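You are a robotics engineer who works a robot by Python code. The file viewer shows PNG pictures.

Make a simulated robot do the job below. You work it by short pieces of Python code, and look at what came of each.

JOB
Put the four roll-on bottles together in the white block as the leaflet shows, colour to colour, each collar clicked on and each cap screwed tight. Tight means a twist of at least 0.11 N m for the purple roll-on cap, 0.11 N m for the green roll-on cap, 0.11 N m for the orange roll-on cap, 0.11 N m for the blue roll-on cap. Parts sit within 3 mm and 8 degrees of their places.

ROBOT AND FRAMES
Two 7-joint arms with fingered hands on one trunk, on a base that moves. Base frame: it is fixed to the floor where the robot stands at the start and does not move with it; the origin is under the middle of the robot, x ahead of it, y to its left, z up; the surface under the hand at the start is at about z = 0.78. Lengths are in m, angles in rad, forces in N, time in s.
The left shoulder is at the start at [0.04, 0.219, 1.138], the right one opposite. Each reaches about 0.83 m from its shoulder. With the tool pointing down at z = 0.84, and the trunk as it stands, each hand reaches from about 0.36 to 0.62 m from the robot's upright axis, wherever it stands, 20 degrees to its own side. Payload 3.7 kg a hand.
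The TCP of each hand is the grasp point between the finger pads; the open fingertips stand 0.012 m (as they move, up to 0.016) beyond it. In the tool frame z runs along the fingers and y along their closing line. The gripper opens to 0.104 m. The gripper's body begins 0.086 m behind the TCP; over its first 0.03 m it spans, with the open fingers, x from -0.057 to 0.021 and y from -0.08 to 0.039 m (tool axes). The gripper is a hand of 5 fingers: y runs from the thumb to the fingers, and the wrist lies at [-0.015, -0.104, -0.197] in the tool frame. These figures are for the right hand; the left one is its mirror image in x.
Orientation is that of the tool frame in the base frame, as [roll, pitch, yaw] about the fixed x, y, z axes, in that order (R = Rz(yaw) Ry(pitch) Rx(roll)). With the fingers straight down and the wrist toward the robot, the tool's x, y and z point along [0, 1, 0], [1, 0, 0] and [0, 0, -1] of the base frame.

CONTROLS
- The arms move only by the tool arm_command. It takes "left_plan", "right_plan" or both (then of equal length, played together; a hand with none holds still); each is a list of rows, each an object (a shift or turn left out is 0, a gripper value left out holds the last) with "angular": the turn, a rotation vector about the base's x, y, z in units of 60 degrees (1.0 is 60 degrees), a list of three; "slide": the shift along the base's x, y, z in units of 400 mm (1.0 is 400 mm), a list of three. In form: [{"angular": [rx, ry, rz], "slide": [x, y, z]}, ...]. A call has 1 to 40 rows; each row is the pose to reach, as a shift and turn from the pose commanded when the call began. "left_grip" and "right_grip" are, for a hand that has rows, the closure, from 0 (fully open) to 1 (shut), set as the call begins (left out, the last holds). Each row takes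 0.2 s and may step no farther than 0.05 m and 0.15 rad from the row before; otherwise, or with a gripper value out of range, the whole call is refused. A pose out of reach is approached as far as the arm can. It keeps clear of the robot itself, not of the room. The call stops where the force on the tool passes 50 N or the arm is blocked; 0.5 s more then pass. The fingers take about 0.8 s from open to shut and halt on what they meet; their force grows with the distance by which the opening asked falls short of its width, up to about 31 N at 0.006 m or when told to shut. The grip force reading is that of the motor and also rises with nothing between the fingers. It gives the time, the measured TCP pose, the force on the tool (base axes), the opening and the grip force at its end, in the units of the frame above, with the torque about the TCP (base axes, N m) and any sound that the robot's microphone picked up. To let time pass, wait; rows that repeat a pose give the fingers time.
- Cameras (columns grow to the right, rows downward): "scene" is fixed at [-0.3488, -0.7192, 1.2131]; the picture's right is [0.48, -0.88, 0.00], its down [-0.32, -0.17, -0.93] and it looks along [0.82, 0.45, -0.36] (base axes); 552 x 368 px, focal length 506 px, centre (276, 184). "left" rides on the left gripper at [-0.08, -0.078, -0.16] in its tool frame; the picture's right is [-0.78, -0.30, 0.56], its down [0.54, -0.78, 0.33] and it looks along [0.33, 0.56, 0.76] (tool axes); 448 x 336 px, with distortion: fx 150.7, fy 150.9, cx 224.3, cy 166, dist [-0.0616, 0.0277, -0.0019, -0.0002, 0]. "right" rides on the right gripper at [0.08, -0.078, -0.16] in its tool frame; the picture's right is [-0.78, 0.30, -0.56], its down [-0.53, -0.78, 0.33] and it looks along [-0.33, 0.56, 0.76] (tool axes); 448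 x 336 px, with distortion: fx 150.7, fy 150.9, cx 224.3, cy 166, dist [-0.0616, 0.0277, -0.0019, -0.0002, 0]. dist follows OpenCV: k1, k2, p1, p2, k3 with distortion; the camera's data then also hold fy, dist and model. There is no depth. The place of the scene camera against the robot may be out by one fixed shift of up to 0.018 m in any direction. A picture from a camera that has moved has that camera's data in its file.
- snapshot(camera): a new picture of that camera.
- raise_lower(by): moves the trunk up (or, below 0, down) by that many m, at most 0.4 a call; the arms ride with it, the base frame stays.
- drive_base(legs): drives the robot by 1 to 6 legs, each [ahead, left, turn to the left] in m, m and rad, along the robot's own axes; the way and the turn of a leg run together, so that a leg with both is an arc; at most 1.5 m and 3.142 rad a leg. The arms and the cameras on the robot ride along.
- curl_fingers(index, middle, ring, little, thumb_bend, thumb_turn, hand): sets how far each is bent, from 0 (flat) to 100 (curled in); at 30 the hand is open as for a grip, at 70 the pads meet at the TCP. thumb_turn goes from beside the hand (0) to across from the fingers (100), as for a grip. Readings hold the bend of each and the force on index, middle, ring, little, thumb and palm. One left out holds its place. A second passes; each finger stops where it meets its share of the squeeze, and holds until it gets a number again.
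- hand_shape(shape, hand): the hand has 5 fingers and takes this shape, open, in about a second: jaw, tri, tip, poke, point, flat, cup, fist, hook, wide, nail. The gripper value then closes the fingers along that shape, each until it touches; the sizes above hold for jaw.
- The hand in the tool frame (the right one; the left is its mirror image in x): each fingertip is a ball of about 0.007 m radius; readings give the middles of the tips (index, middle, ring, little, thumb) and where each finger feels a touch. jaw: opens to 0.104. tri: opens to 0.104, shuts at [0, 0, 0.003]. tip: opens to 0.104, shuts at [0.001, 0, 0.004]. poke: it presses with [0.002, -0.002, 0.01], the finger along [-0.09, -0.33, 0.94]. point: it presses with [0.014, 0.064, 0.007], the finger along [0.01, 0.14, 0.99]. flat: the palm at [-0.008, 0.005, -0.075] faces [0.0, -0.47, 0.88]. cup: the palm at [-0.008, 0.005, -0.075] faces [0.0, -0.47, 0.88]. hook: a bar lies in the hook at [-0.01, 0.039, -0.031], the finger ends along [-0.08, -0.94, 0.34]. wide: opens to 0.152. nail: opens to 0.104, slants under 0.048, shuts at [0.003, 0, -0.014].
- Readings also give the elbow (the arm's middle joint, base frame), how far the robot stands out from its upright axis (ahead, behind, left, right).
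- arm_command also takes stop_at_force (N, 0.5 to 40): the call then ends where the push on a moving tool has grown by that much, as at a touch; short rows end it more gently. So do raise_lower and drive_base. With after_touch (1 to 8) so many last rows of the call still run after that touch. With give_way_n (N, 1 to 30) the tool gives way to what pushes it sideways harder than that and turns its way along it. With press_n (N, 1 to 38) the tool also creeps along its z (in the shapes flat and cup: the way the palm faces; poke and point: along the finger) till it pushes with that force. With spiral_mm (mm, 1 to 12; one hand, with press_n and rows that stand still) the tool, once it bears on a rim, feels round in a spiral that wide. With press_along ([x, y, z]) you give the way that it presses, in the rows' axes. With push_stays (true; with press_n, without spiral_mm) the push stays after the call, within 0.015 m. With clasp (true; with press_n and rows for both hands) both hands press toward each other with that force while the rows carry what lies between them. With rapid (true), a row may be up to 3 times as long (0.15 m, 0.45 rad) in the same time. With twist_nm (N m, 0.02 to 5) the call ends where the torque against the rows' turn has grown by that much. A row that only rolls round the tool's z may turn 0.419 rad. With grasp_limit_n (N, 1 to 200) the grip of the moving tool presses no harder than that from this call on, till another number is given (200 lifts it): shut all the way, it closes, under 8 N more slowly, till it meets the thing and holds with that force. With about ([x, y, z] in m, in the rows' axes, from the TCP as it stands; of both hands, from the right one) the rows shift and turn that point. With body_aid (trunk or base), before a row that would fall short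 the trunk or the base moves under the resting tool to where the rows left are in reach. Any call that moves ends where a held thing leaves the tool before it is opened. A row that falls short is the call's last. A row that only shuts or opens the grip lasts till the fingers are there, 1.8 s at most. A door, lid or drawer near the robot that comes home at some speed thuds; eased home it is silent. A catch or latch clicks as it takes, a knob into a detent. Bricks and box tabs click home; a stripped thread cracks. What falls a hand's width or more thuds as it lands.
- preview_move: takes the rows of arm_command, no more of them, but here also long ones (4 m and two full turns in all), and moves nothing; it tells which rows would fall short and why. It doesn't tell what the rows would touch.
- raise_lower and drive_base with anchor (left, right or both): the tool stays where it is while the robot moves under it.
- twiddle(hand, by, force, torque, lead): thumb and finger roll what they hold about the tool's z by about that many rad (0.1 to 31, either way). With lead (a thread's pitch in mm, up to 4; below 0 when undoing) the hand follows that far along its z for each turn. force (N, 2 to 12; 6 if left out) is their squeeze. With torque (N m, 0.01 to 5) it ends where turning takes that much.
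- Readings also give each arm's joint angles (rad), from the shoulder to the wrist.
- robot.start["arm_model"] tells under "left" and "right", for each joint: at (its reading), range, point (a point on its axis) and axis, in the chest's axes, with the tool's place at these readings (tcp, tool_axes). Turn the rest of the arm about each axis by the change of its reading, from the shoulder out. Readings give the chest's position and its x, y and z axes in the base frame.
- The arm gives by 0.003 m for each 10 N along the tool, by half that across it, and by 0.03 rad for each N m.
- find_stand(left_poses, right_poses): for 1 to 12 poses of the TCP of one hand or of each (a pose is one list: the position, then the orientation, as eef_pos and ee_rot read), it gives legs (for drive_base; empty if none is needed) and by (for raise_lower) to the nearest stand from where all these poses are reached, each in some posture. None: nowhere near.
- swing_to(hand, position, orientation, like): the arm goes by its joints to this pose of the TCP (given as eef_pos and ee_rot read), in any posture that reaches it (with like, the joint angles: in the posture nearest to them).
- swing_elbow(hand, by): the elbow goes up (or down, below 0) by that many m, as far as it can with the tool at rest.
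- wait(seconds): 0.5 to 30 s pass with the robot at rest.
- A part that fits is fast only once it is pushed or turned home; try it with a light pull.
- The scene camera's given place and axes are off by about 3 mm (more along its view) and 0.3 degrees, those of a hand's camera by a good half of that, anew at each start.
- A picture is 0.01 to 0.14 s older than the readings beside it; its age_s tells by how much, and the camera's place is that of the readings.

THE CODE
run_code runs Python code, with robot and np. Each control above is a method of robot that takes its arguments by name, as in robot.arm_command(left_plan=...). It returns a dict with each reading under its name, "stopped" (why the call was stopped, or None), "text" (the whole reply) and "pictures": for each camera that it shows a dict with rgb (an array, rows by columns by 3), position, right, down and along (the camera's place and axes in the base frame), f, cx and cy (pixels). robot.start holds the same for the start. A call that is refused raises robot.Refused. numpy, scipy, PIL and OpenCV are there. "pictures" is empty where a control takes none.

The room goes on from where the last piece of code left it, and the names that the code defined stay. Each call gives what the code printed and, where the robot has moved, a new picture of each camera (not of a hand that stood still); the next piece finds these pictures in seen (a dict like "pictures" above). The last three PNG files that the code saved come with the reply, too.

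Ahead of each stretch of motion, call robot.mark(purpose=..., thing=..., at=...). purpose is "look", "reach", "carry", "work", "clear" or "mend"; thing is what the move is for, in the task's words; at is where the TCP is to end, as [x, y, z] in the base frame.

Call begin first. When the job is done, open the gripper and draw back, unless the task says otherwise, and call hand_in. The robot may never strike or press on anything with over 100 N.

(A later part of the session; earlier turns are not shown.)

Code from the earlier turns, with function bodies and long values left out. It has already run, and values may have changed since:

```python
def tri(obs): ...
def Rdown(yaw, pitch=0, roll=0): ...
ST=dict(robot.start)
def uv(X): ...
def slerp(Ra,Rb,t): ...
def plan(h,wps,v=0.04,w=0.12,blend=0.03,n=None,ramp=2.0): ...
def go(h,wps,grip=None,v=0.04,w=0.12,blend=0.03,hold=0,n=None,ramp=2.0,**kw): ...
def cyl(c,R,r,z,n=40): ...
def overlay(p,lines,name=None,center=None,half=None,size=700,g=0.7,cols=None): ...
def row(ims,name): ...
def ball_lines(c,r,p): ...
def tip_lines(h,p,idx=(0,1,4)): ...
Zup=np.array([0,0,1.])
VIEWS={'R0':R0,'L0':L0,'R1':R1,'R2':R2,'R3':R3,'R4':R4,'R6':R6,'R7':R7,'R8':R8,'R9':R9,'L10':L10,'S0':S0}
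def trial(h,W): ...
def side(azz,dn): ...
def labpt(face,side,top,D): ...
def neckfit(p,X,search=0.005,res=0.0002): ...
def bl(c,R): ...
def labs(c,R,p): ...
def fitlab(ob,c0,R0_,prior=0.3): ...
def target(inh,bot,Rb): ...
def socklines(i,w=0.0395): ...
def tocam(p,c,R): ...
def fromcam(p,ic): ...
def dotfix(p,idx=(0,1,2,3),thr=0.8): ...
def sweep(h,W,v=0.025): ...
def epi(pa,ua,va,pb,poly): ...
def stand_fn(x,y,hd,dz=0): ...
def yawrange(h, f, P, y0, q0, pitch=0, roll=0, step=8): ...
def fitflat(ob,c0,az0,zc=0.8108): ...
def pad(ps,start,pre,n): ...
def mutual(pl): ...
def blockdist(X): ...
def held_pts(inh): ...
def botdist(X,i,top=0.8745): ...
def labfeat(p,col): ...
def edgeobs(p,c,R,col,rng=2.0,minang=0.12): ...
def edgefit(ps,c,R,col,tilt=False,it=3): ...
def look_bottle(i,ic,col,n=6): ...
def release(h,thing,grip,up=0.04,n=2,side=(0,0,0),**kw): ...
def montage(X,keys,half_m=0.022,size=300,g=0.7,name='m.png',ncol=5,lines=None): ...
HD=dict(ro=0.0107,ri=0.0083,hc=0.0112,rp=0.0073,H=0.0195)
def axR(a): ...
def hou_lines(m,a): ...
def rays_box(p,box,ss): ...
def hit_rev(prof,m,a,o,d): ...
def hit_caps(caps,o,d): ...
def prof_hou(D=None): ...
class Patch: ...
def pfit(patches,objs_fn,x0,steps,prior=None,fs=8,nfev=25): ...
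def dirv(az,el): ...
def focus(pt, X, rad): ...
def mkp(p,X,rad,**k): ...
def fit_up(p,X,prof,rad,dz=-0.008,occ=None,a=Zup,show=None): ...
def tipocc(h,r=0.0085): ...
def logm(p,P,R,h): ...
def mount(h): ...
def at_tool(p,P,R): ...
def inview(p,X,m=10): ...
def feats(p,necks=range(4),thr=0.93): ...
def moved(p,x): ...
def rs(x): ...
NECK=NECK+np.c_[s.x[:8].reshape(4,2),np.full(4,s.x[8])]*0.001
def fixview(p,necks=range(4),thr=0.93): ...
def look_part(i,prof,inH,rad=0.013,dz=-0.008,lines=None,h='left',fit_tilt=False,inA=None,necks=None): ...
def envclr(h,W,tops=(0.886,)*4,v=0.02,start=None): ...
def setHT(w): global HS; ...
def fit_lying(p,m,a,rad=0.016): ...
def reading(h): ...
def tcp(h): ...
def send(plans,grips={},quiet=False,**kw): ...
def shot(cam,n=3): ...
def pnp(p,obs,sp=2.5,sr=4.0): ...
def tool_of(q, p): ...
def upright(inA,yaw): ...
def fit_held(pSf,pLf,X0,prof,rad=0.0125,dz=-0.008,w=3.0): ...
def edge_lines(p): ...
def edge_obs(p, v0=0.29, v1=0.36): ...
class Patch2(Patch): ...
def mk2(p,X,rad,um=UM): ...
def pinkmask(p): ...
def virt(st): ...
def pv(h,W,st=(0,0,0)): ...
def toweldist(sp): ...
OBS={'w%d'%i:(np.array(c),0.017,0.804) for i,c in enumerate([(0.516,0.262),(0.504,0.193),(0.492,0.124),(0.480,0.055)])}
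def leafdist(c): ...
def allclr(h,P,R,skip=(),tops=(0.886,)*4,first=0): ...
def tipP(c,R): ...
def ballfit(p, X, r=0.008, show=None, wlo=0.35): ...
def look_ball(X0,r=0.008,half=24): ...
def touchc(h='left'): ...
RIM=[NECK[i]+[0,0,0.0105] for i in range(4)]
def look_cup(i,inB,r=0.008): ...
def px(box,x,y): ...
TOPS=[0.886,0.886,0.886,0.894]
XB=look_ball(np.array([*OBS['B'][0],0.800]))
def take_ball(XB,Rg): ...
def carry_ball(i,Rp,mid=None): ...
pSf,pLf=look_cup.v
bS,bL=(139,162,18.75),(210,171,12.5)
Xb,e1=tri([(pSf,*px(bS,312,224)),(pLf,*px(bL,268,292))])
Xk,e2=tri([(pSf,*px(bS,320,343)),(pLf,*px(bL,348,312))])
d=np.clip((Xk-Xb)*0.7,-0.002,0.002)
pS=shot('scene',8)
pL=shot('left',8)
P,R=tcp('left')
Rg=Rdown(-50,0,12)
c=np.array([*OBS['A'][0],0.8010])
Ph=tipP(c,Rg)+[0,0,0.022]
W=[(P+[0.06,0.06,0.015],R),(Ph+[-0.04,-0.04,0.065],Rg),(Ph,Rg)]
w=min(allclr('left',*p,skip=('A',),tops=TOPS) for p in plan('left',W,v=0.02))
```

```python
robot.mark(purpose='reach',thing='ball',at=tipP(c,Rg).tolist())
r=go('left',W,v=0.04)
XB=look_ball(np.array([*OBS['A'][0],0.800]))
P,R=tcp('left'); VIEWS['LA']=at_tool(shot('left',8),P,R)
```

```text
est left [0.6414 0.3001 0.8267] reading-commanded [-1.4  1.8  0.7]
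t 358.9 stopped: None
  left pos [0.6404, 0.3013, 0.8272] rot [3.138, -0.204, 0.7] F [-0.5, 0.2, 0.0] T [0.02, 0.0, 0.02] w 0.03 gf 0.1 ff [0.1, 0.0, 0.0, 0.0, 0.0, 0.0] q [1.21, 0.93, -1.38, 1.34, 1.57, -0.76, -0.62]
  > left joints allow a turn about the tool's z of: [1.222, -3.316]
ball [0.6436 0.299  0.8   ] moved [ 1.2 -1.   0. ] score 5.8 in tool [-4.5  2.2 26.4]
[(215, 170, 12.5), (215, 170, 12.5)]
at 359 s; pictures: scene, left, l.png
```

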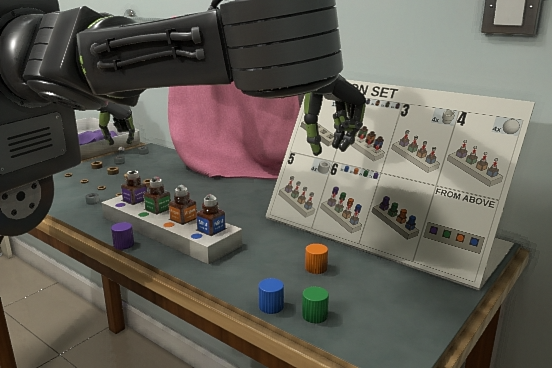

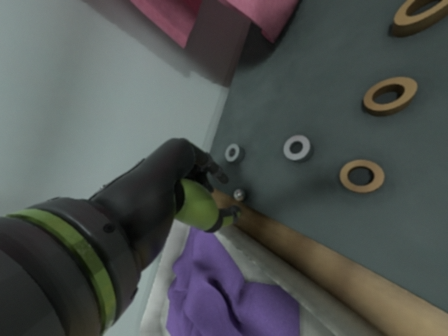

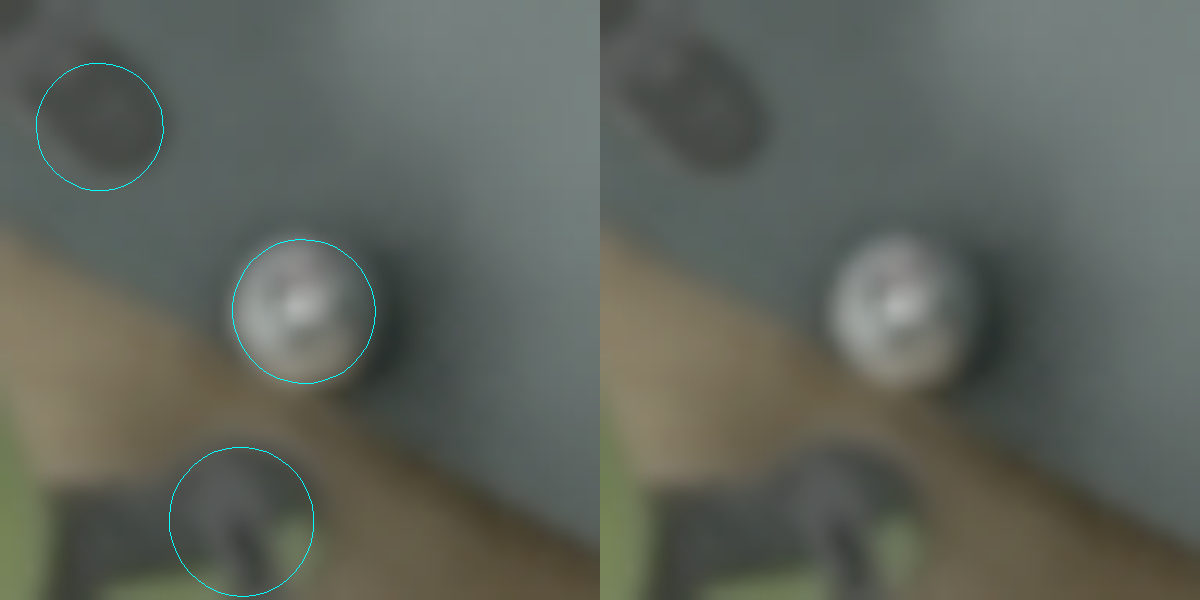

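```python
def take_ball(XB,Rg,z=0.8013):
    Pg=np.array([XB[0],XB[1],z])-Rg@[-0.0002,-0.0006,0.0036]
    r=go('left',[(Pg+[0,0,0.013],Rg),(Pg,Rg)],v=0.007,ramp=1.0,blend=0.004,stop_at_force=2.5)
    X=look_ball(XB); P,R=tcp('left'); t=R.T@(X-P)
    if abs(t[0]+0.0005)<0.0026 and abs(t[1])<0.005 and t[2]<0.007:
        send({'left':[(P,R)]*5},{'left':1.0},grasp_limit_n=6); return True
    print('not centred'); return False
ok=take_ball(XB,Rg,0.8019)
```

```text
est left [0.6437 0.298  0.8054] reading-commanded [ 0.2 -0.5 -0.1]
t 360.2 stopped: None
  left pos [0.6438, 0.2977, 0.8054] rot [3.138, -0.206, 0.7] F [-0.8, 0.3, 2.1] T [-0.04, -0.03, -0.02] w 0.03 gf 0.1 ff [1.9, 0.0, 0.1, 0.0, 0.0, 0.0] q [1.17, 0.9, -1.38, 1.3, 1.56, -0.73, -0.64]
  > left_touch: [[-0.0029, 0.0248, 0.0129], -, -, -, -]
  > left joints allow a turn about the tool's z of: [1.047, -3.142]
ball [0.6426 0.301  0.8   ] moved [-1.  2.  0.] score 6.11 in tool [-0.  -2.9  5.6]
[(206, 173, 12.5), (206, 173, 12.5)]
  est left [0.6437 0.298  0.8055] reading-commanded [-0.3 -1.2  0.6]
t 361.9 stopped: None
  left pos [0.6434, 0.2968, 0.806] rot [3.135, -0.206, 0.701] F [0.62, -1.28, 2.89] T [-0.08, -0.06, 0.01] w 0.0039 gf 5.9 ff [10.8, 0.0, 0.0, 0.0, 7.5, 0.0] q [1.17, 0.9, -1.38, 1.3, 1.56, -0.73, -0.64]
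  > left_touch: [[-0.0011, 0.0095, 0.0079], -, -, -, [0.0, -0.0081, 0.0038]]
  > left joints allow a turn about the tool's z of: [1.047, -3.142]
at 362 s; pictures: scene, left, l.png
```

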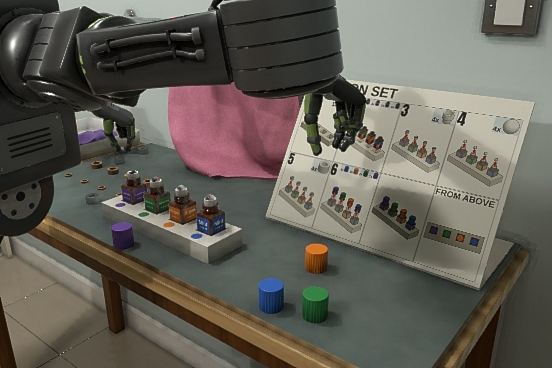

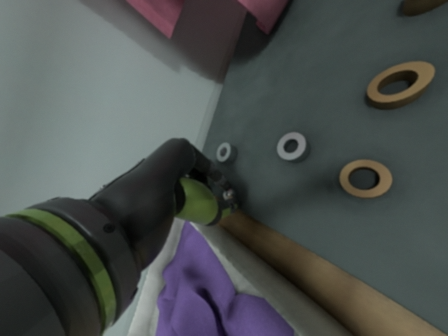

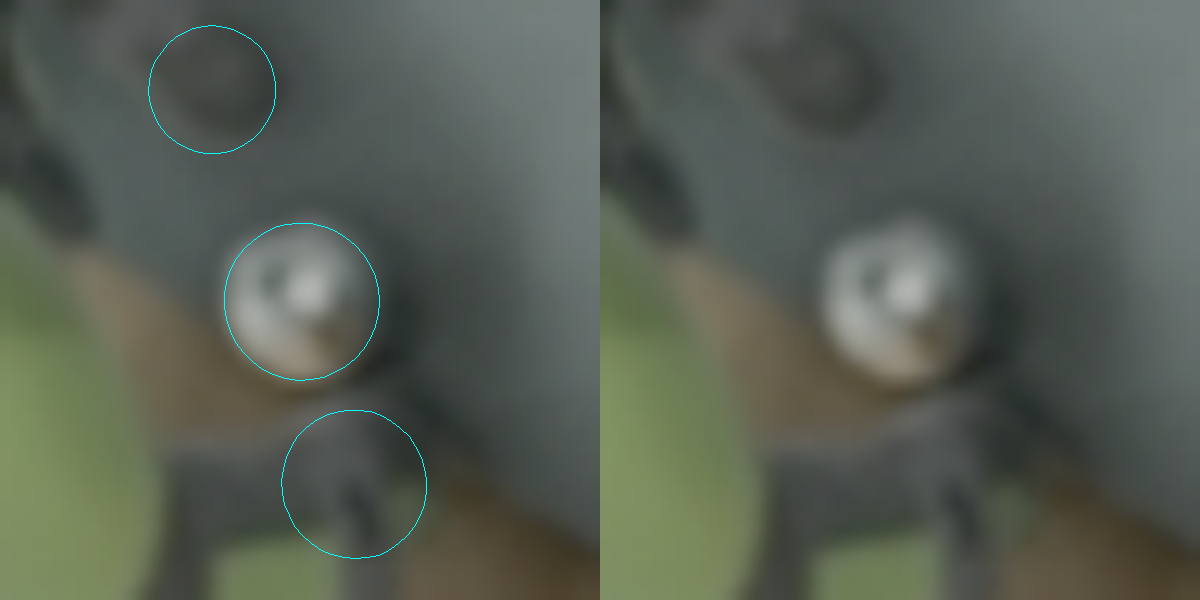

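```python
P,R=tcp('left'); print(ST['left_fingertips'])
robot.mark(purpose='carry',thing='ball',at=(RIM[0]+[0,0,0.01]).tolist())
r=go('left',[(P+[-0.002,-0.004,0.014],R)],v=0.005,ramp=1.0)
P,R=tcp('left'); pT=at_tool(shot('left',8),P,R); X=P+R@[-0.0005,-0.0006,0.005]
row([overlay(pT,[ball_lines(X,0.008,pT)]+tip_lines('left',pT,(0,4)),center=X,half=24,size=600,g=0.5),overlay(pT,[],center=X,half=24,size=600,g=0.5)],'l.png'); print(ST['left_fingertips'])
```

```text
[[-0.001, 0.012, 0.0052], [0.0082, -0.0037, -0.0522], [0.0256, -0.007, -0.0612], [0.037, -0.0073, -0.0662], [-0.0001, -0.0141, 0.0023]]
  est left [0.6416 0.2937 0.8191] reading-commanded [-0.2 -1.2 -2.1]
t 363.2 stopped: None
  left pos [0.6415, 0.2928, 0.8174] rot [3.14, -0.206, 0.7] F [-1.3, 0.8, 0.3] T [0.02, 0.03, 0.05] w 0.0033 gf 3.0 ff [5.2, 0.0, 0.0, 0.0, 5.0, 0.0] q [1.2, 0.91, -1.4, 1.34, 1.55, -0.74, -0.6]
  > left_touch: [[0.0, 0.0078, 0.006], -, -, -, [-0.0001, -0.0077, 0.0047]]
  > left joints allow a turn about the tool's z of: [1.222, -3.316]
[(205, 171, 12.5), (205, 171, 12.5)]
[[0.0, 0.0124, 0.0056], [0.0088, -0.0026, -0.0554], [0.0253, -0.0056, -0.0624], [0.0369, -0.0062, -0.0682], [-0.0004, -0.0151, 0.0043]]
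at 363 s; pictures: scene, left, l.png
```

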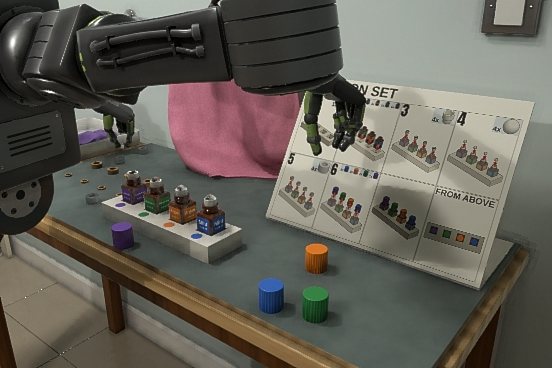

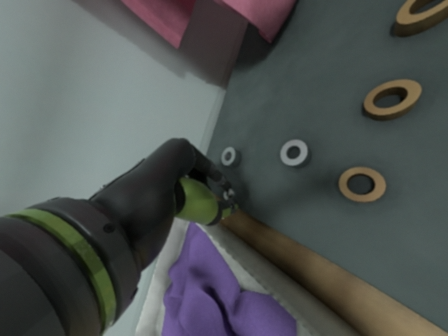

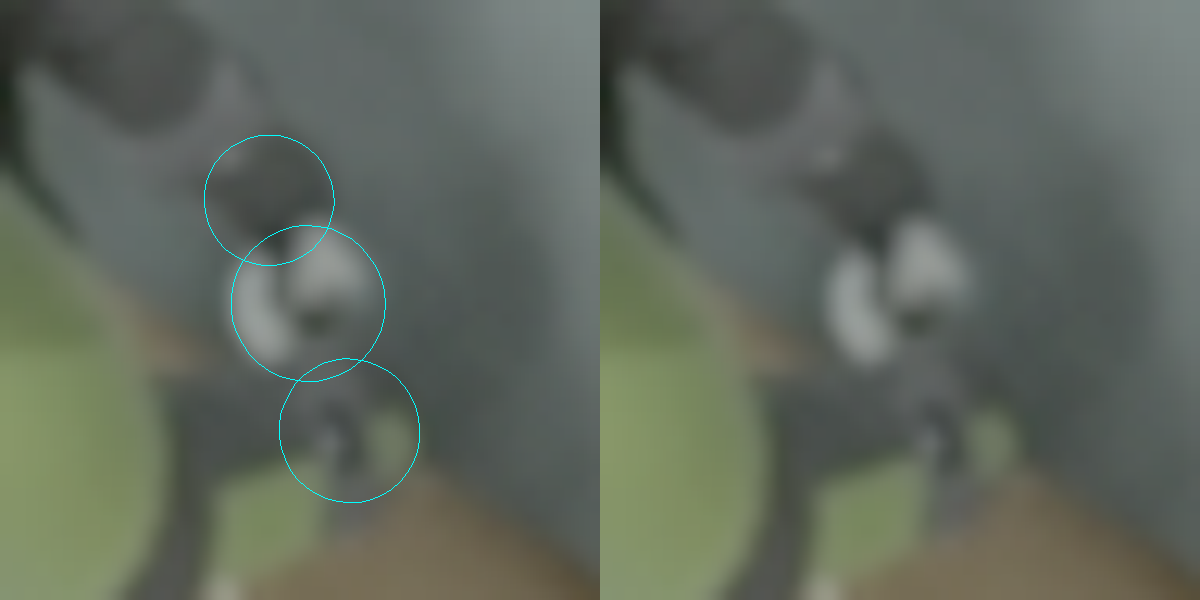

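```python
OBS.pop('A',None)
def carry_ball(i,Rp,inB,up=0.04):
    P,R=tcp('left'); Pp=RIM[i]+[-0.001,-0.0005,0.014]-Rp@inB
    W=[(P+[-0.02,-0.02,up],R),(Pp+[0.05,0.045,0.018],slerp(R,Rp,0.85)),(Pp+[0.003,0.003,0.010],Rp),(Pp,Rp)]
    setHT(0.016); ps=plan('left',W,v=0.035,blend=0.025); w=min(allclr('left',*p,tops=TOPS,skip=('A',)) for p in ps[2:]); t=pv('left',W); print(w,t)
    if w[0]<0.003 or 'every' not in t: return None
    robot.mark(purpose='carry',thing='ball',at=(Pp-[0,0,0.009]).tolist())
    send({'left':ps}); t=ST['left_touch']
    if t[0] is None or t[4] is None: print('no ball'); return None
    return look_cup(i,inB)
Xc=carry_ball(0,Rdown(-58,0,10),np.array([0.0,-0.0003,0.0057]),0.035)
```

```text
(0.0078, 'b0', 0) every row is in reach
  est left [ 0.3416 -0.0353  0.9046] reading-commanded [-1.   1.7  1.1]
t 366.9 stopped: None
  left pos [0.3409, -0.0341, 0.9054] rot [-3.137, -0.181, 0.559] F [-0.2, 0.3, -0.1] T [-0.03, -0.03, 0.01] w 0.001 gf 3.3 ff [5.2, 0.0, 0.0, 0.0, 5.0, 0.0] q [1.31, 0.36, -1.51, 2.42, 0.75, -1.51, 0.93]
  > left_touch: [[-0.0014, 0.0077, 0.0057], -, -, -, [0.0001, -0.0076, 0.0055]]
  > left joints allow a turn about the tool's z of: [4.014, -1.745]
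fixview scene [('d', 0), ('d', 1), ('d', 2), ('d', 3)] [-0.1  0.  -0.   0.   0.2  0.2] [-0. -0. -0. -0. -0.  0.  0.  0.]
fixview left [('d', 1), ('d', 2), ('d', 3)] [ 0.   0.8  0.3  0.3 -0.1 -0.1] [-0.   0.2 -0.1 -0.1  0.1 -0.1]
ball-rim by arm [-1.3  0.  14.3] by hand camera [-1.2  0.8 14.7]
[(116, 154, 18.75), (209, 171, 12.5)]
[(116, 154, 18.75), (209, 171, 12.5)]
at 367 s; pictures: scene, left, s.png, l.png
```

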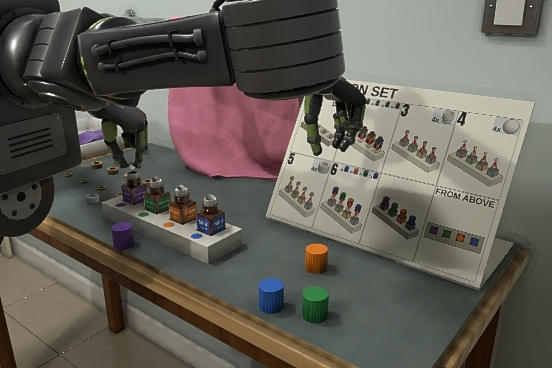

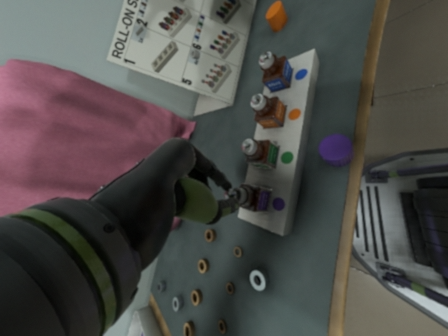

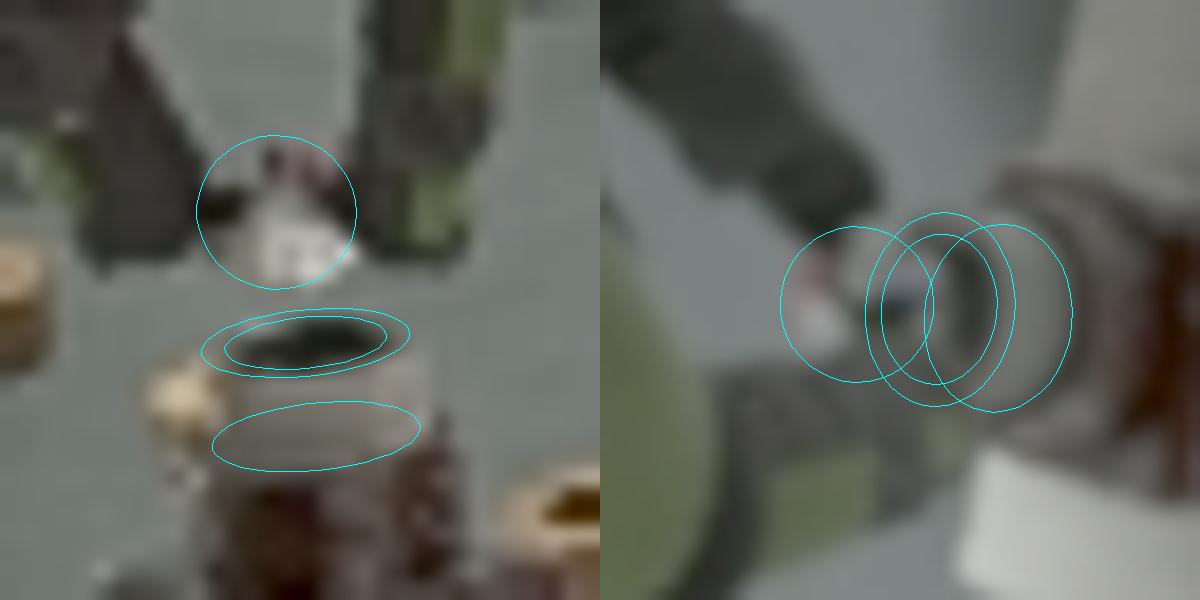

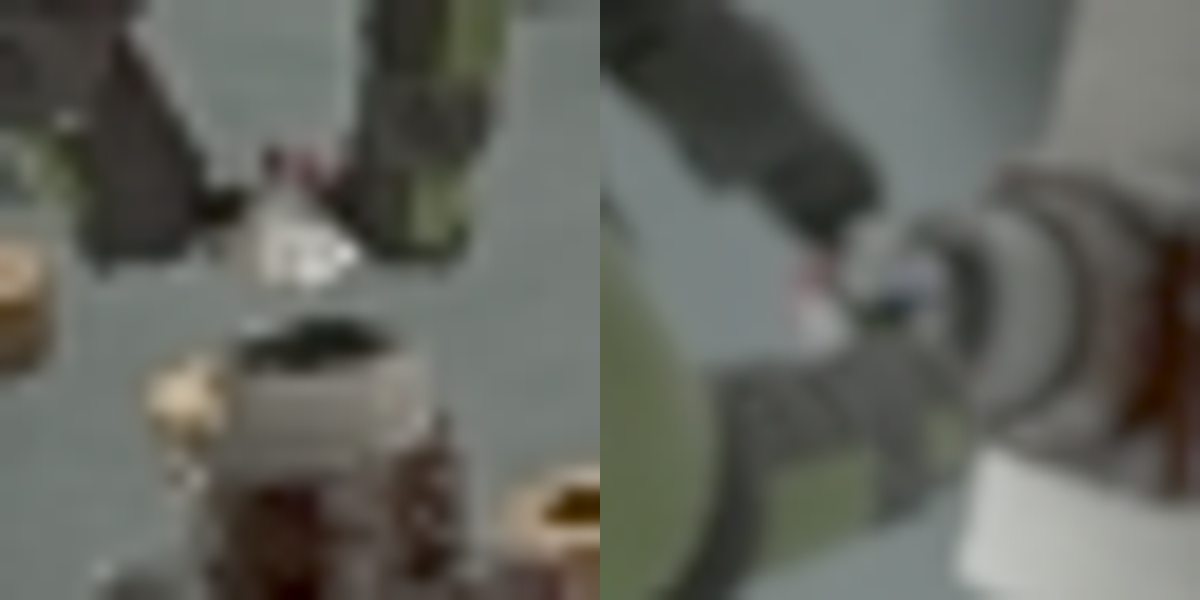

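```python
pSf,pLf=look_cup.v; bS,bL=(116,154,18.75),(209,171,12.5)
Xb,e1=tri([(pSf,*px(bS,284,218)),(pLf,*px(bL,268,298))]); Xk,e2=tri([(pSf,*px(bS,316,342)),(pLf,*px(bL,345,306))])
print(((Xb-RIM[0])*1000).round(1),((Xk-RIM[0])*1000).round(1))
d=np.clip((Xk-Xb)*0.9,-0.0025,0.0025); d[2]=0; P,R=tcp('left')
r=go('left',[(P+d+[0,0,-0.002],R),(P+d+[0,0,-0.009],R)],v=0.003,ramp=1.0,blend=0.001,stop_at_force=2.0)
r=release('left','ball',0.58,up=0.022,n=3)
TOPS[0]=0.894
pS=shot('scene',8); pL=shot('left',8); P,R=tcp('left'); pT=at_tool(pL,P,R)
row([overlay(pS,[],center=RIM[0]+[0,0,0.004],half=16,size=500,g=0.7),overlay(pT,[],center=RIM[0]+[0,0,0.006],half=24,size=500,g=0.55)],'s.png')
X3=np.array([*OBS['col3'][0],0.8075])
row([overlay(pS,[],center=X3-[0,0,0.007],half=14,size=600,g=0.7),overlay(pT,[],center=X3-[0,0,0.007],half=22,size=600,g=0.55)],'l.png')
print(HD)
```

```text
[-1.6 -0.1 14. ] [ 0.1 -0.6 -0.3]
  est left [ 0.3433 -0.0359  0.8955] reading-commanded [ 1.5 -0.3 -0.3]
t 368.2 stopped: None
  left pos [0.3445, -0.0361, 0.8953] rot [-3.138, -0.18, 0.558] F [-0.2, 0.3, 0.1] T [-0.01, -0.01, 0.0] w 0.001 gf 2.8 ff [5.2, 0.0, 0.0, 0.1, 5.1, 0.0] q [1.28, 0.36, -1.54, 2.4, 0.71, -1.49, 0.92]
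  > left_touch: [[-0.001, 0.0071, 0.0069], -, -, -, [-0.0002, -0.0078, 0.0048]]
  > left joints allow a turn about the tool's z of: [4.014, -1.745]
  est left [ 0.3433 -0.0361  0.9177] reading-commanded [-0.2 -0.9  0.5]
t 370.5 stopped: None
  left pos [0.3431, -0.0368, 0.918] rot [-3.14, -0.182, 0.558] F [0.7, 0.3, -0.9] T [-0.01, 0.0, 0.03] w 0.0437 gf 0.1 ff [0.1, 0.0, 0.1, 0.0, 0.0, 0.1] q [1.32, 0.35, -1.48, 2.41, 0.79, -1.52, 0.92]
  > left joints allow a turn about the tool's z of: [4.014, -1.745]
[(115, 154, 15.625), (215, 173, 10.416666666666666)]
[(78, 184, 21.428571428571427), (242, 256, 13.636363636363637)]
{'ro': 0.0106, 'ri': 0.0082, 'hc': 0.0105, 'rp': 0.0074, 'H': 0.0198, 'dc': 0.0097}
at 370 s; pictures: scene, left, s.png, l.png
```

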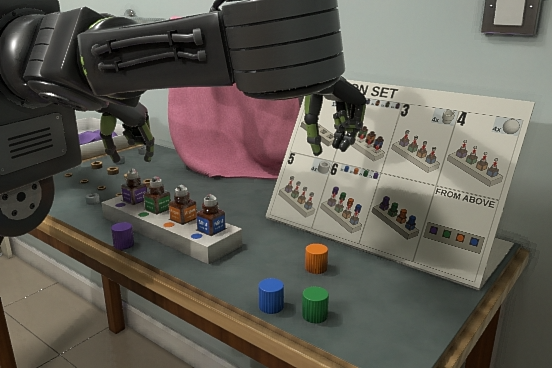

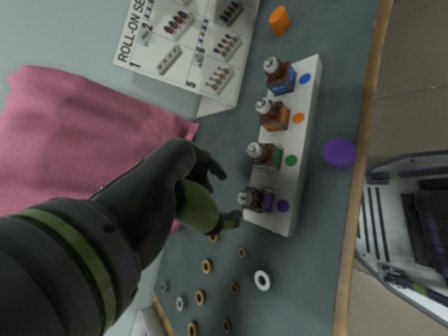

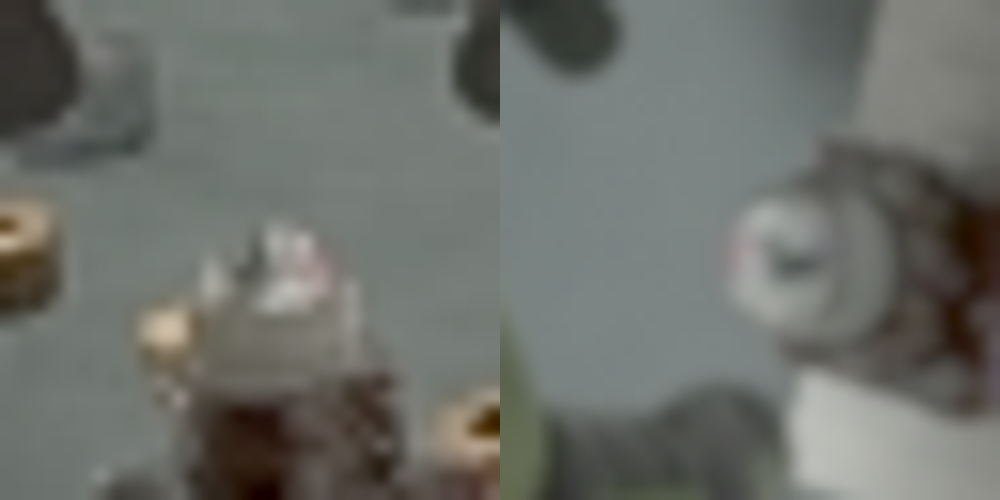

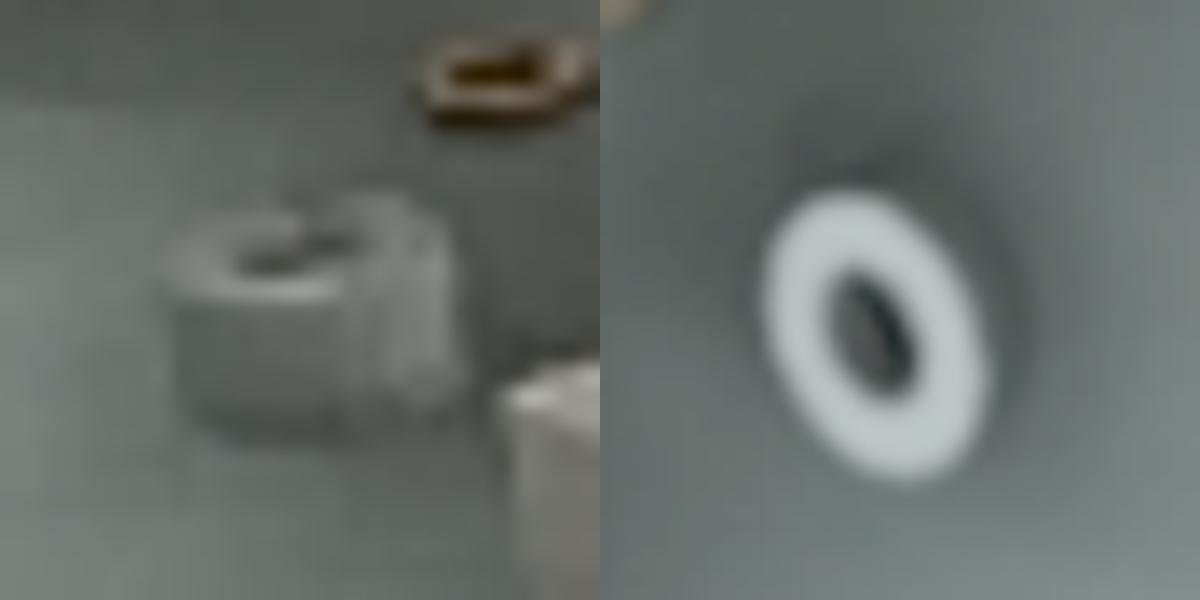

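```python
CD=dict(ro=0.014,rh=0.007,H=0.0155,t=0.0015,ri=0.011)
def prof_col(D=None):
    D=D or CD; return [(D['ri'],-D['H']),(D['ro'],-D['H']),(D['ro'],0),(D['rh'],0),(D['rh'],-D['t']),(D['ri'],-D['t']),(D['ri'],-D['H'])],[0,0,1,2,3,3]
def col_lines(m,a=Zup):
    R=axR(a); return [cyl(m,R,CD['ro'],0),cyl(m,R,CD['rh'],0),cyl(m,R,CD['ro'],-CD['H'])]
pLf=fixview(pT,[]); pSf=fixview(pS,[],0.9)
cols={'col3':[pLf,pSf],'col2':[VIEWS['LA'],VIEWS['LB']],'col1':[VIEWS['LA'],VIEWS['LB']]}; ims=[]
for n,vs in cols.items():
    X0=np.array([*OBS[n][0],0.8075]); PS=[mkp(p,X0-[0,0,0.006],0.019) for p in vs]
    def objs(x,j):
        D=dict(CD,ro=x[4],rh=x[5],H=x[6]); return [(prof_col(D),np.array([x[2*j],x[2*j+1],0.792+x[6]]),Zup)]
    y,e=pfit(PS,objs,[*X0[:2],*X0[:2],0.014,0.007,0.0155],[0.0005]*4+[0.0003]*2+[0.0005],nfev=20); print(n,y.round(4),round(e,1)); ims+=[p.show(200,0.55) for p in PS]
row(ims,'s.png')
setHT(0.043)
for n in ('col3','col2','col1','col4'):
    c=np.array([*OBS[n][0],0.8028]); out=[]
    for yaw in (-30,-45,-58,-75,-90):
        R=Rdown(yaw,0,5); print(n,yaw,allclr('left',tipP(c,R),R,skip=(n,),tops=TOPS),pv('left',[(tipP(c,R)+[0,0,0.1],R),(tipP(c,R),R)])[:80])
```

```text
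fixview left [('d', 1), ('d', 2), ('d', 3)] [ 0.2  0.2 -0.4  0.5 -0.1  0.5] [ 0.1 -0.  -0.1 -0.1 -0.   0.1]
fixview scene [('d', 0), ('d', 1), ('d', 2), ('d', 3)] [-0.1  0.1 -0.   0.   0.2  0.1] [ 0.1  0.  -0.  -0.  -0.  -0.  -0.   0. ]
col3 [0.3488 0.0966 0.3475 0.0969 0.0144 0.0069 0.0152] 3.6
col2 [0.5708 0.2354 0.5701 0.2364 0.0141 0.0071 0.0154] 2.4
col1 [0.6653 0.2391 0.6652 0.2403 0.0142 0.0071 0.0162] 2.2
[None, None, None, None, None, None]
col3 -30 (0.0113, 'sw3', 0) left hand would fall short: row 1, 2 (row 1: joint 4 at its end (1 is at the sho
col3 -45 (0.0141, 'sw3', 0) left hand would fall short: row 1, 2 (row 1: joint 4 at its end (1 is at the sho
col3 -58 (0.0187, 'sw3', 0) left hand would fall short: row 1, 2 (row 1: joint 4 at its end (1 is at the sho
col3 -75 (0.0264, 'sw3', 0) every row is in reach
col3 -90 (0.0321, 'block', 4) every row is in reach
col2 -30 (0.0073, 'w0', 5) every row is in reach
col2 -45 (0.0092, 'w0', 5) every row is in reach
col2 -58 (0.0135, 'w0', 5) every row is in reach
col2 -75 (0.0221, 'w0', 5) every row is in reach
col2 -90 (0.0301, 'w0', 3) every row is in reach
col1 -30 (0.0423, 'col2', 5) every row is in reach
col1 -45 (0.0502, 'col2', 5) every row is in reach
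col1 -58 (0.0582, 'col2', 5) every row is in reach
col1 -75 (0.0692, 'col2', 5) every row is in reach
col1 -90 (0.0701, 'towel', 9) every row is in reach
col4 -30 (0.0257, 'sw0', 1) left hand would fall short: row 1, 2 (row 1: joint 4 at its end (1 is at the sho
col4 -45 (0.0211, 'sw0', 1) left hand would fall short: row 1, 2 (row 1: joint 4 at its end (1 is at the sho
col4 -58 (0.0199, 'sw0', 1) left hand would fall short: row 1 (row 1: joint 4 at its end (1 is at the should
col4 -75 (0.0225, 'sw0', 1) left hand would fall short: row 1 (row 1: joint 4 at its end (1 is at the should
col4 -90 (0.0278, 'sw0', 0) every row is in reach
at 370 s; pictures: scene, s.png
```

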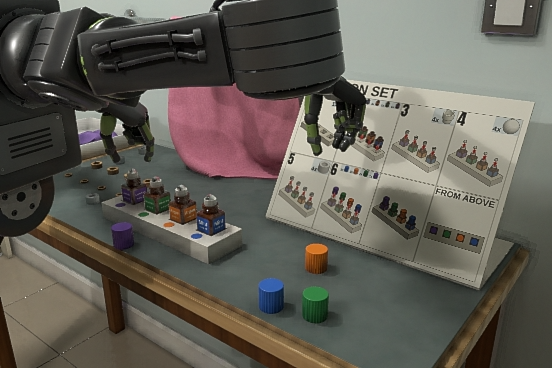

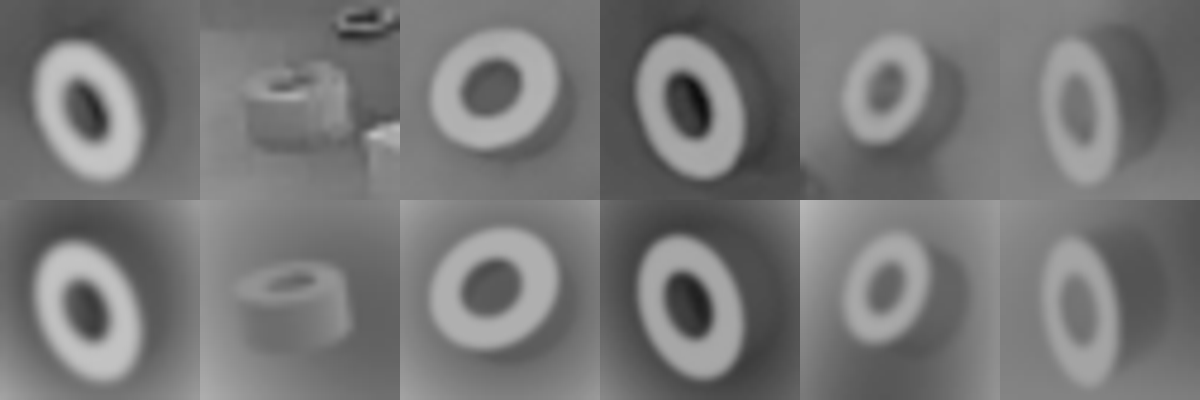

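```python
CD.update(ro=0.0141,H=0.0155); ZC=0.8075
OBS['col3']=(np.array([0.3485,0.0966]),0.0145,0.808); OBS['col2']=(np.array([0.5704,0.236]),0.0145,0.808); OBS['col1']=(np.array([0.6652,0.2397]),0.0145,0.808)
def look_col(X0,half=26):
    P,R=tcp('left'); pT=at_tool(shot('left',8),P,R); X,e=fit_up(pT,X0,prof_col(),0.0175,dz=-0.005)
    print('collar',X.round(4),'moved',((X-X0)*1000).round(1),'res',round(e,1),'in tool',(R.T@(X-P)*1000).round(1))
    row([overlay(pT,col_lines(X)+tip_lines('left',pT,(0,4)),center=X,half=half,size=600,g=0.55),fit_up.pt.show(300,0.55)],'l.png'); return X
Rg=Rdown(-85,0,5); c=np.array([*OBS['col3'][0],0.8028]); Ph=tipP(c,Rg)+[0,0,0.024]; P,R=tcp('left')
W=[(P+[0.003,0.05,0.005],slerp(R,Rg,0.6)),(Ph+[0,-0.005,0.04],Rg),(Ph,Rg)]
w=min(allclr('left',*p,skip=('col3',),tops=TOPS) for p in plan('left',W,v=0.02)); t=pv('left',W); print(w,t)
if w[0]>0.005 and 'every' in t:
    robot.mark(purpose='reach',thing='collar',at=tipP(c,Rg).tolist())
    r=go('left',W,v=0.03)
    XC=look_col(np.array([*OBS['col3'][0],ZC]))
```

```text
(0.0137, 'b0', 0) every row is in reach
  est left [0.3482 0.0968 0.8302] reading-commanded [ 0.   0.6 -0.5]
t 373.2 stopped: None
  left pos [0.3482, 0.0972, 0.8299] rot [3.138, -0.085, 0.09] F [0.0, -0.3, 0.6] T [0.01, 0.03, -0.01] w 0.0437 gf 0.1 ff [0.0, 0.0, 0.0, 0.0, 0.1, 0.1] q [1.17, 1.03, -1.59, 2.35, 1.19, -0.81, -0.18]
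  > left joints allow a turn about the tool's z of: [4.363, -0.524]
collar [0.3492 0.0954 0.8075] moved [ 0.7 -1.2  0. ] res 5.6 in tool [-1.1  1.4 22.7]
[(210, 170, 11.538461538461538), None]
at 373 s; pictures: scene, left, l.png
```

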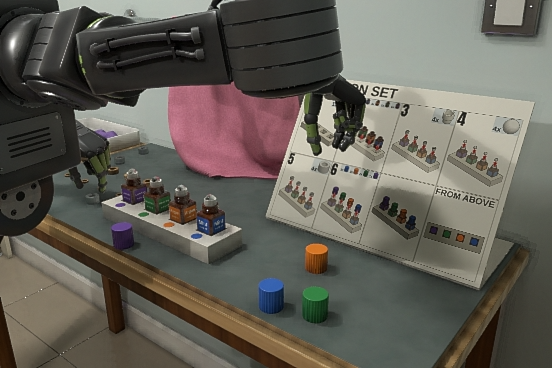

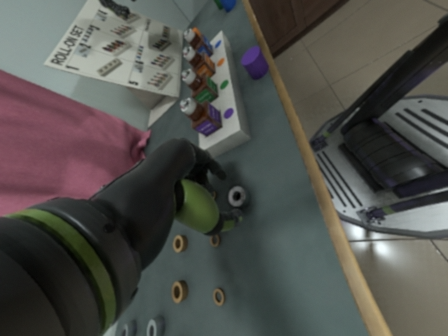

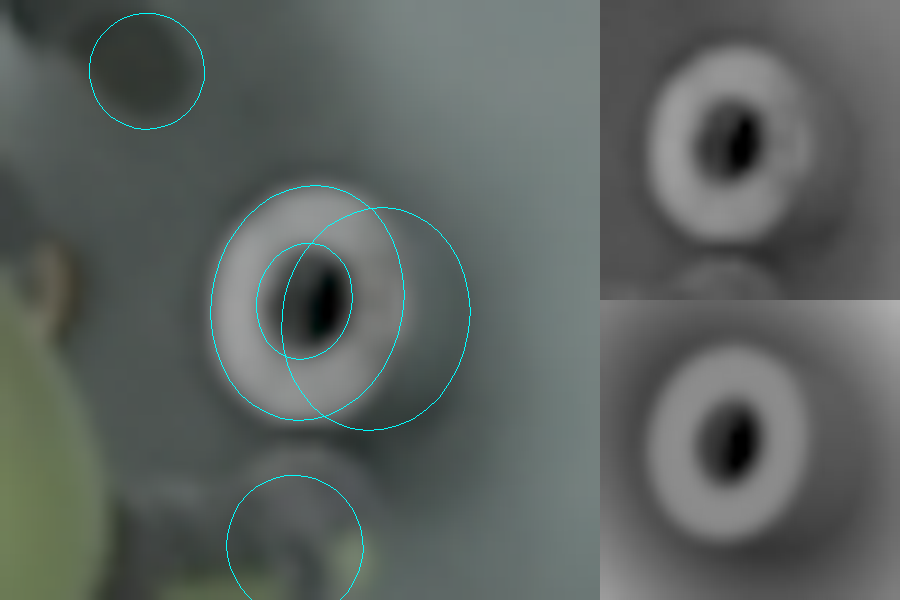

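```python
def take_col(XC,Rg,lim=12,z=0.8030):
    Pg=np.array([XC[0],XC[1],z])-Rg@[-0.0002,-0.0006,0.0036]
    r=go('left',[(Pg+[0,0,0.015],Rg),(Pg,Rg)],v=0.008,ramp=1.0,blend=0.004,stop_at_force=3)
    X=look_col(XC); P,R=tcp('left'); t=R.T@(X-[0,0,0.0045]-P); print('pinch point in tool',(t*1000).round(1))
    if abs(t[0]+0.0003)<0.002 and abs(t[1])<0.005 and t[2]<0.006:
        send({'left':[(P,R)]*5},{'left':1.0},grasp_limit_n=lim); X=look_col(X); P,R=tcp('left'); print(ST['left_fingertips']); return R.T@(X-P),R.T@Zup
    print('not centred'); return None
g=take_col(XC,Rg)
```

```text
est left [0.3492 0.0946 0.8064] reading-commanded [ 0.2 -0.7 -0.8]
t 374.6 stopped: None
  left pos [0.3493, 0.0941, 0.8058] rot [3.138, -0.085, 0.09] F [-0.4, -0.4, 0.5] T [0.02, 0.01, 0.0] w 0.0437 gf 0.0 ff [0.0, 0.0, 0.1, 0.0, 0.0, 0.0] q [1.11, 1.0, -1.61, 2.3, 1.13, -0.77, -0.19]
  > left joints allow a turn about the tool's z of: [4.363, -0.873]
collar [0.3469 0.095  0.8075] moved [-2.3 -0.4  0. ] res 3.6 in tool [-2.1 -0.6 -1.3]
[(201, 167, 11.538461538461538), None]
pinch point in tool [-2.5 -0.6  3.2]
not centred
at 375 s; pictures: scene, left, l.png
```

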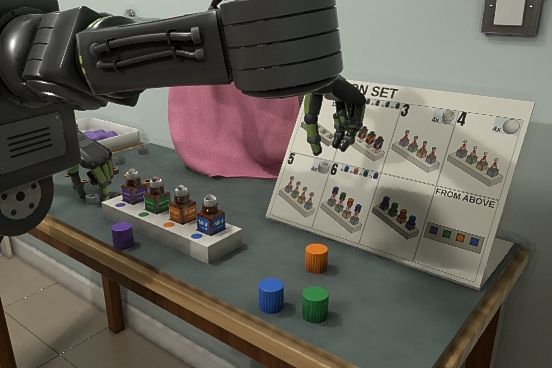

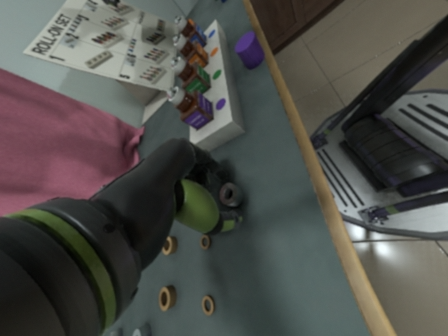

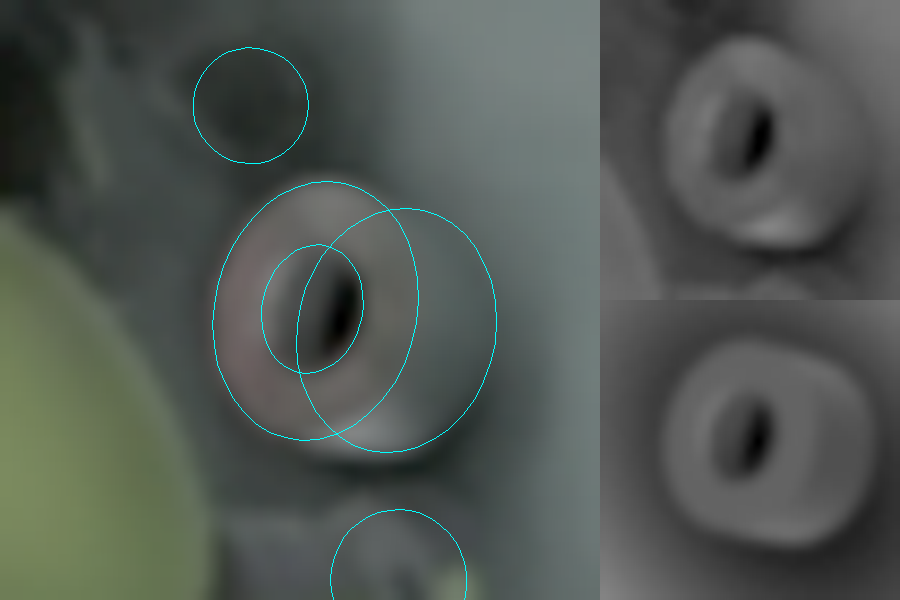

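```python
P,R=tcp('left'); X=np.array([0.3469,0.095,ZC]); Pg=P+R@[-0.0021,0,0]; Pg[2]=P[2]
r=send({'left':[(Pg,R)]*2})
X=look_col(X); P,R=tcp('left'); t=R.T@(X-[0,0,0.0045]-P); print('pinch point in tool',(t*1000).round(1))
if abs(t[0]+0.0003)<0.0016:
    send({'left':[(P,R)]*5},{'left':1.0},grasp_limit_n=12); X=look_col(X); P,R=tcp('left'); print(ST['left_fingertips']); inC,inA=R.T@(X-P),R.T@Zup
```

```text
est left [0.3472 0.0946 0.8063] reading-commanded [ 0.4  1.1 -0.3]
t 375.1 stopped: None
  left pos [0.3475, 0.0955, 0.8061] rot [3.138, -0.085, 0.09] F [-1.4, 0.5, -0.8] T [0.02, -0.01, 0.01] w 0.0437 gf 0.0 ff [0.0, 0.1, 0.0, 0.1, 0.0, 0.0] q [1.11, 1.01, -1.61, 2.3, 1.13, -0.77, -0.18]
  > left joints allow a turn about the tool's z of: [4.363, -0.698]
collar [0.3458 0.0946 0.8075] moved [-1.1 -0.4  0. ] res 3.5 in tool [-1.2 -0.1 -1.3]
[(201, 167, 11.538461538461538), None]
pinch point in tool [-1.6 -0.1  3.2]
  est left [0.3472 0.0946 0.8063] reading-commanded [ 0.3  0.8 -0.3]
t 377.5 stopped: None
  left pos [0.3475, 0.0954, 0.806] rot [3.138, -0.085, 0.09] F [-0.06, 0.0, 0.12] T [0.0, 0.02, 0.0] w 0.0231 gf 11.6 ff [10.9, 0.0, 0.0, 0.1, 11.0, 0.1] q [1.11, 1.01, -1.61, 2.3, 1.13, -0.77, -0.19]
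  > left_touch: [[0.0, 0.0132, 0.0044], -, -, -, [-0.0007, -0.0138, 0.0027]]
  > left joints allow a turn about the tool's z of: [4.363, -0.698]
collar [0.3476 0.0933 0.8075] moved [ 1.7 -1.2  0. ] res 4.9 in tool [ 0.4  1.3 -1.2]
[(200, 167, 11.538461538461538), None]
[[-0.0009, 0.0182, 0.0045], [0.0089, -0.0035, -0.0584], [0.0248, -0.0057, -0.064], [0.0361, -0.007, -0.0695], [-0.0004, -0.0185, 0.0028]]
at 378 s; pictures: scene, left, l.png
```

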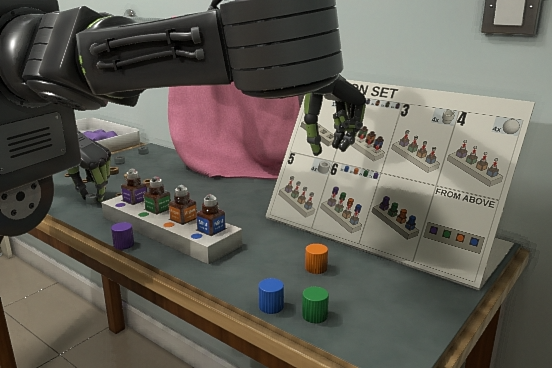

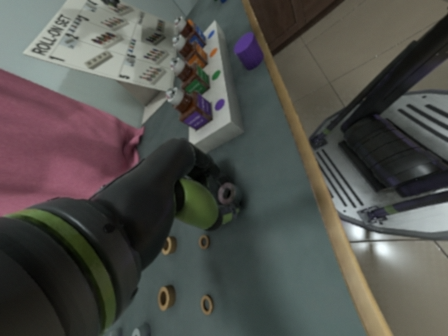

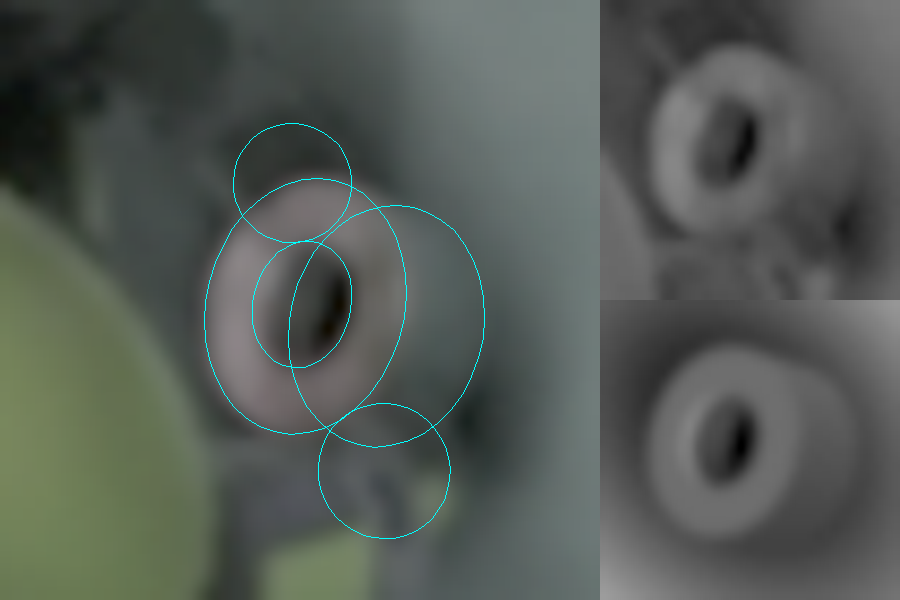

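```python
def look_collar(i,inC,inA,w=1.5):
    pS=shot('scene',8); pL=shot('left',8); P,R=tcp('left'); pT=at_tool(pL,P,R)
    pSf=fixview(pS,[],0.9); pLf=fixview(pT,[])
    X0=P+R@inC; c0,Rc=fromcam(pLf,tocam(pT,X0,np.eye(3))); a0=R@inA
    cup=([(0,-0.0105),(0.0106,-0.0105),(0.0106,0),(0,0)],[0,0,1]); neck=([(0,-0.011),(0.0138,-0.011),(0.0138,0),(0,0)],[0,0,1])
    PS=[mkp(pSf,(c0+RIM[i])/2-[0,0,0.004],0.024),mkp(pLf,(c0+RIM[i])/2-[0,0,0.002],0.022)]
    L=col_lines(c0,a0)+hou_lines(RIM[i],Zup)[0:3:2]+[cyl(NECK[i],np.eye(3),0.014,0)]; cs=[(0,255,255)]*3+[(255,255,0)]*3
    ctr=RIM[i]+[0,0,0.007]
    print('collar top - rim: by arm',((X0-RIM[i])*1000).round(1),'by hand camera',((c0-RIM[i])*1000).round(1),'tilt',np.degrees(a0[:2]).round(1))
    Xh,ah=fit_held(pSf,pLf,c0,prof_col(),rad=0.0155,dz=-0.006,w=w); print('fit',((Xh-RIM[i])*1000).round(1),'tilt',np.degrees(ah[:2]).round(1),'bottom',((Xh-ah*0.0155-RIM[i])*1000).round(1))
    L=col_lines(Xh,ah)+L[3:]
    A=overlay(pSf,L,center=ctr,half=18,size=700,g=0.7,cols=cs); B=overlay(pLf,L,center=ctr,half=26,size=700,g=0.55,cols=cs); row([A,B],'s.png')
    row([overlay(pSf,[],center=ctr,half=18,size=600,g=0.7),overlay(pLf,[],center=ctr,half=26,size=600,g=0.55)]+[p.show(300,0.6) for p in fit_held.PS],'l.png')
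    look_collar.v=(pSf,pLf); return Xh,ah
inC=np.array([0.0,0.0003,-0.0018]); i=0
P,R=tcp('left'); Rp=upright(inA,-60); Pp=RIM[i]+[0,0,0.0155+0.005]-Rp@inC
W=[(P+[0.002,-0.005,0.085],R),(Pp+[0.004,0.04,0.02],slerp(R,Rp,0.7)),(Pp+[0,0,0.014],Rp),(Pp,Rp)]
setHT(0.028); w=min(allclr('left',*p,skip=('col3',),tops=TOPS) for p in plan('left',W,v=0.02,blend=0.015)); t=pv('left',W); print(w,t)
if 'every' in t:
    robot.mark(purpose='carry',thing='collar',at=(Pp-[0,0,0.015]).tolist())
    r=go('left',W,v=0.028,blend=0.015)
    Xh,ah=look_collar(i,inC,inA)
```

```text
(-0.0012, 'b0', 3) every row is in reach
  est left [ 0.3437 -0.0341  0.903 ] reading-commanded [ 0.5  0.1 -1.3]
t 379.9 stopped: None
  left pos [0.344, -0.0341, 0.9021] rot [3.141, -0.082, 0.522] F [-0.1, 1.0, -0.6] T [-0.02, 0.01, 0.02] w 0.0231 gf 11.7 ff [11.0, 0.1, 0.1, 0.1, 10.9, 0.0] q [1.31, 0.44, -1.5, 2.39, 0.83, -1.35, 0.87]
  > left_touch: [[-0.0003, 0.013, 0.0037], -, -, -, [-0.0007, -0.0147, 0.003]]
  > left joints allow a turn about the tool's z of: [4.014, -1.745]
fixview scene [('d', 0), ('d', 1), ('d', 2), ('d', 3)] [-0.1  0.1 -0.   0.   0.2  0.2] [-0.  -0.   0.1  0.  -0.  -0.  -0.   0. ]
fixview left [('d', 1), ('d', 2), ('d', 3)] [ 0.1  0.2  0.8 -0.4 -0.2 -0.5] [-0.1  0.1 -0.1  0.   0.1 -0.2]
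collar top - rim: by arm [ 0.1  0.  20.1] by hand camera [ 0.3  0.1 20.9] tilt [0.1 0. ]
fit [-1.1 -0.5 22.2] tilt [ 1.1 -5.9] bottom [-1.4  1.1  6.8]
[(113, 150, 19.444444444444443), (206, 169, 13.461538461538462)]
[(113, 150, 16.666666666666668), (206, 169, 11.538461538461538), None, None]
at 380 s; pictures: scene, left, s.png, l.png
```

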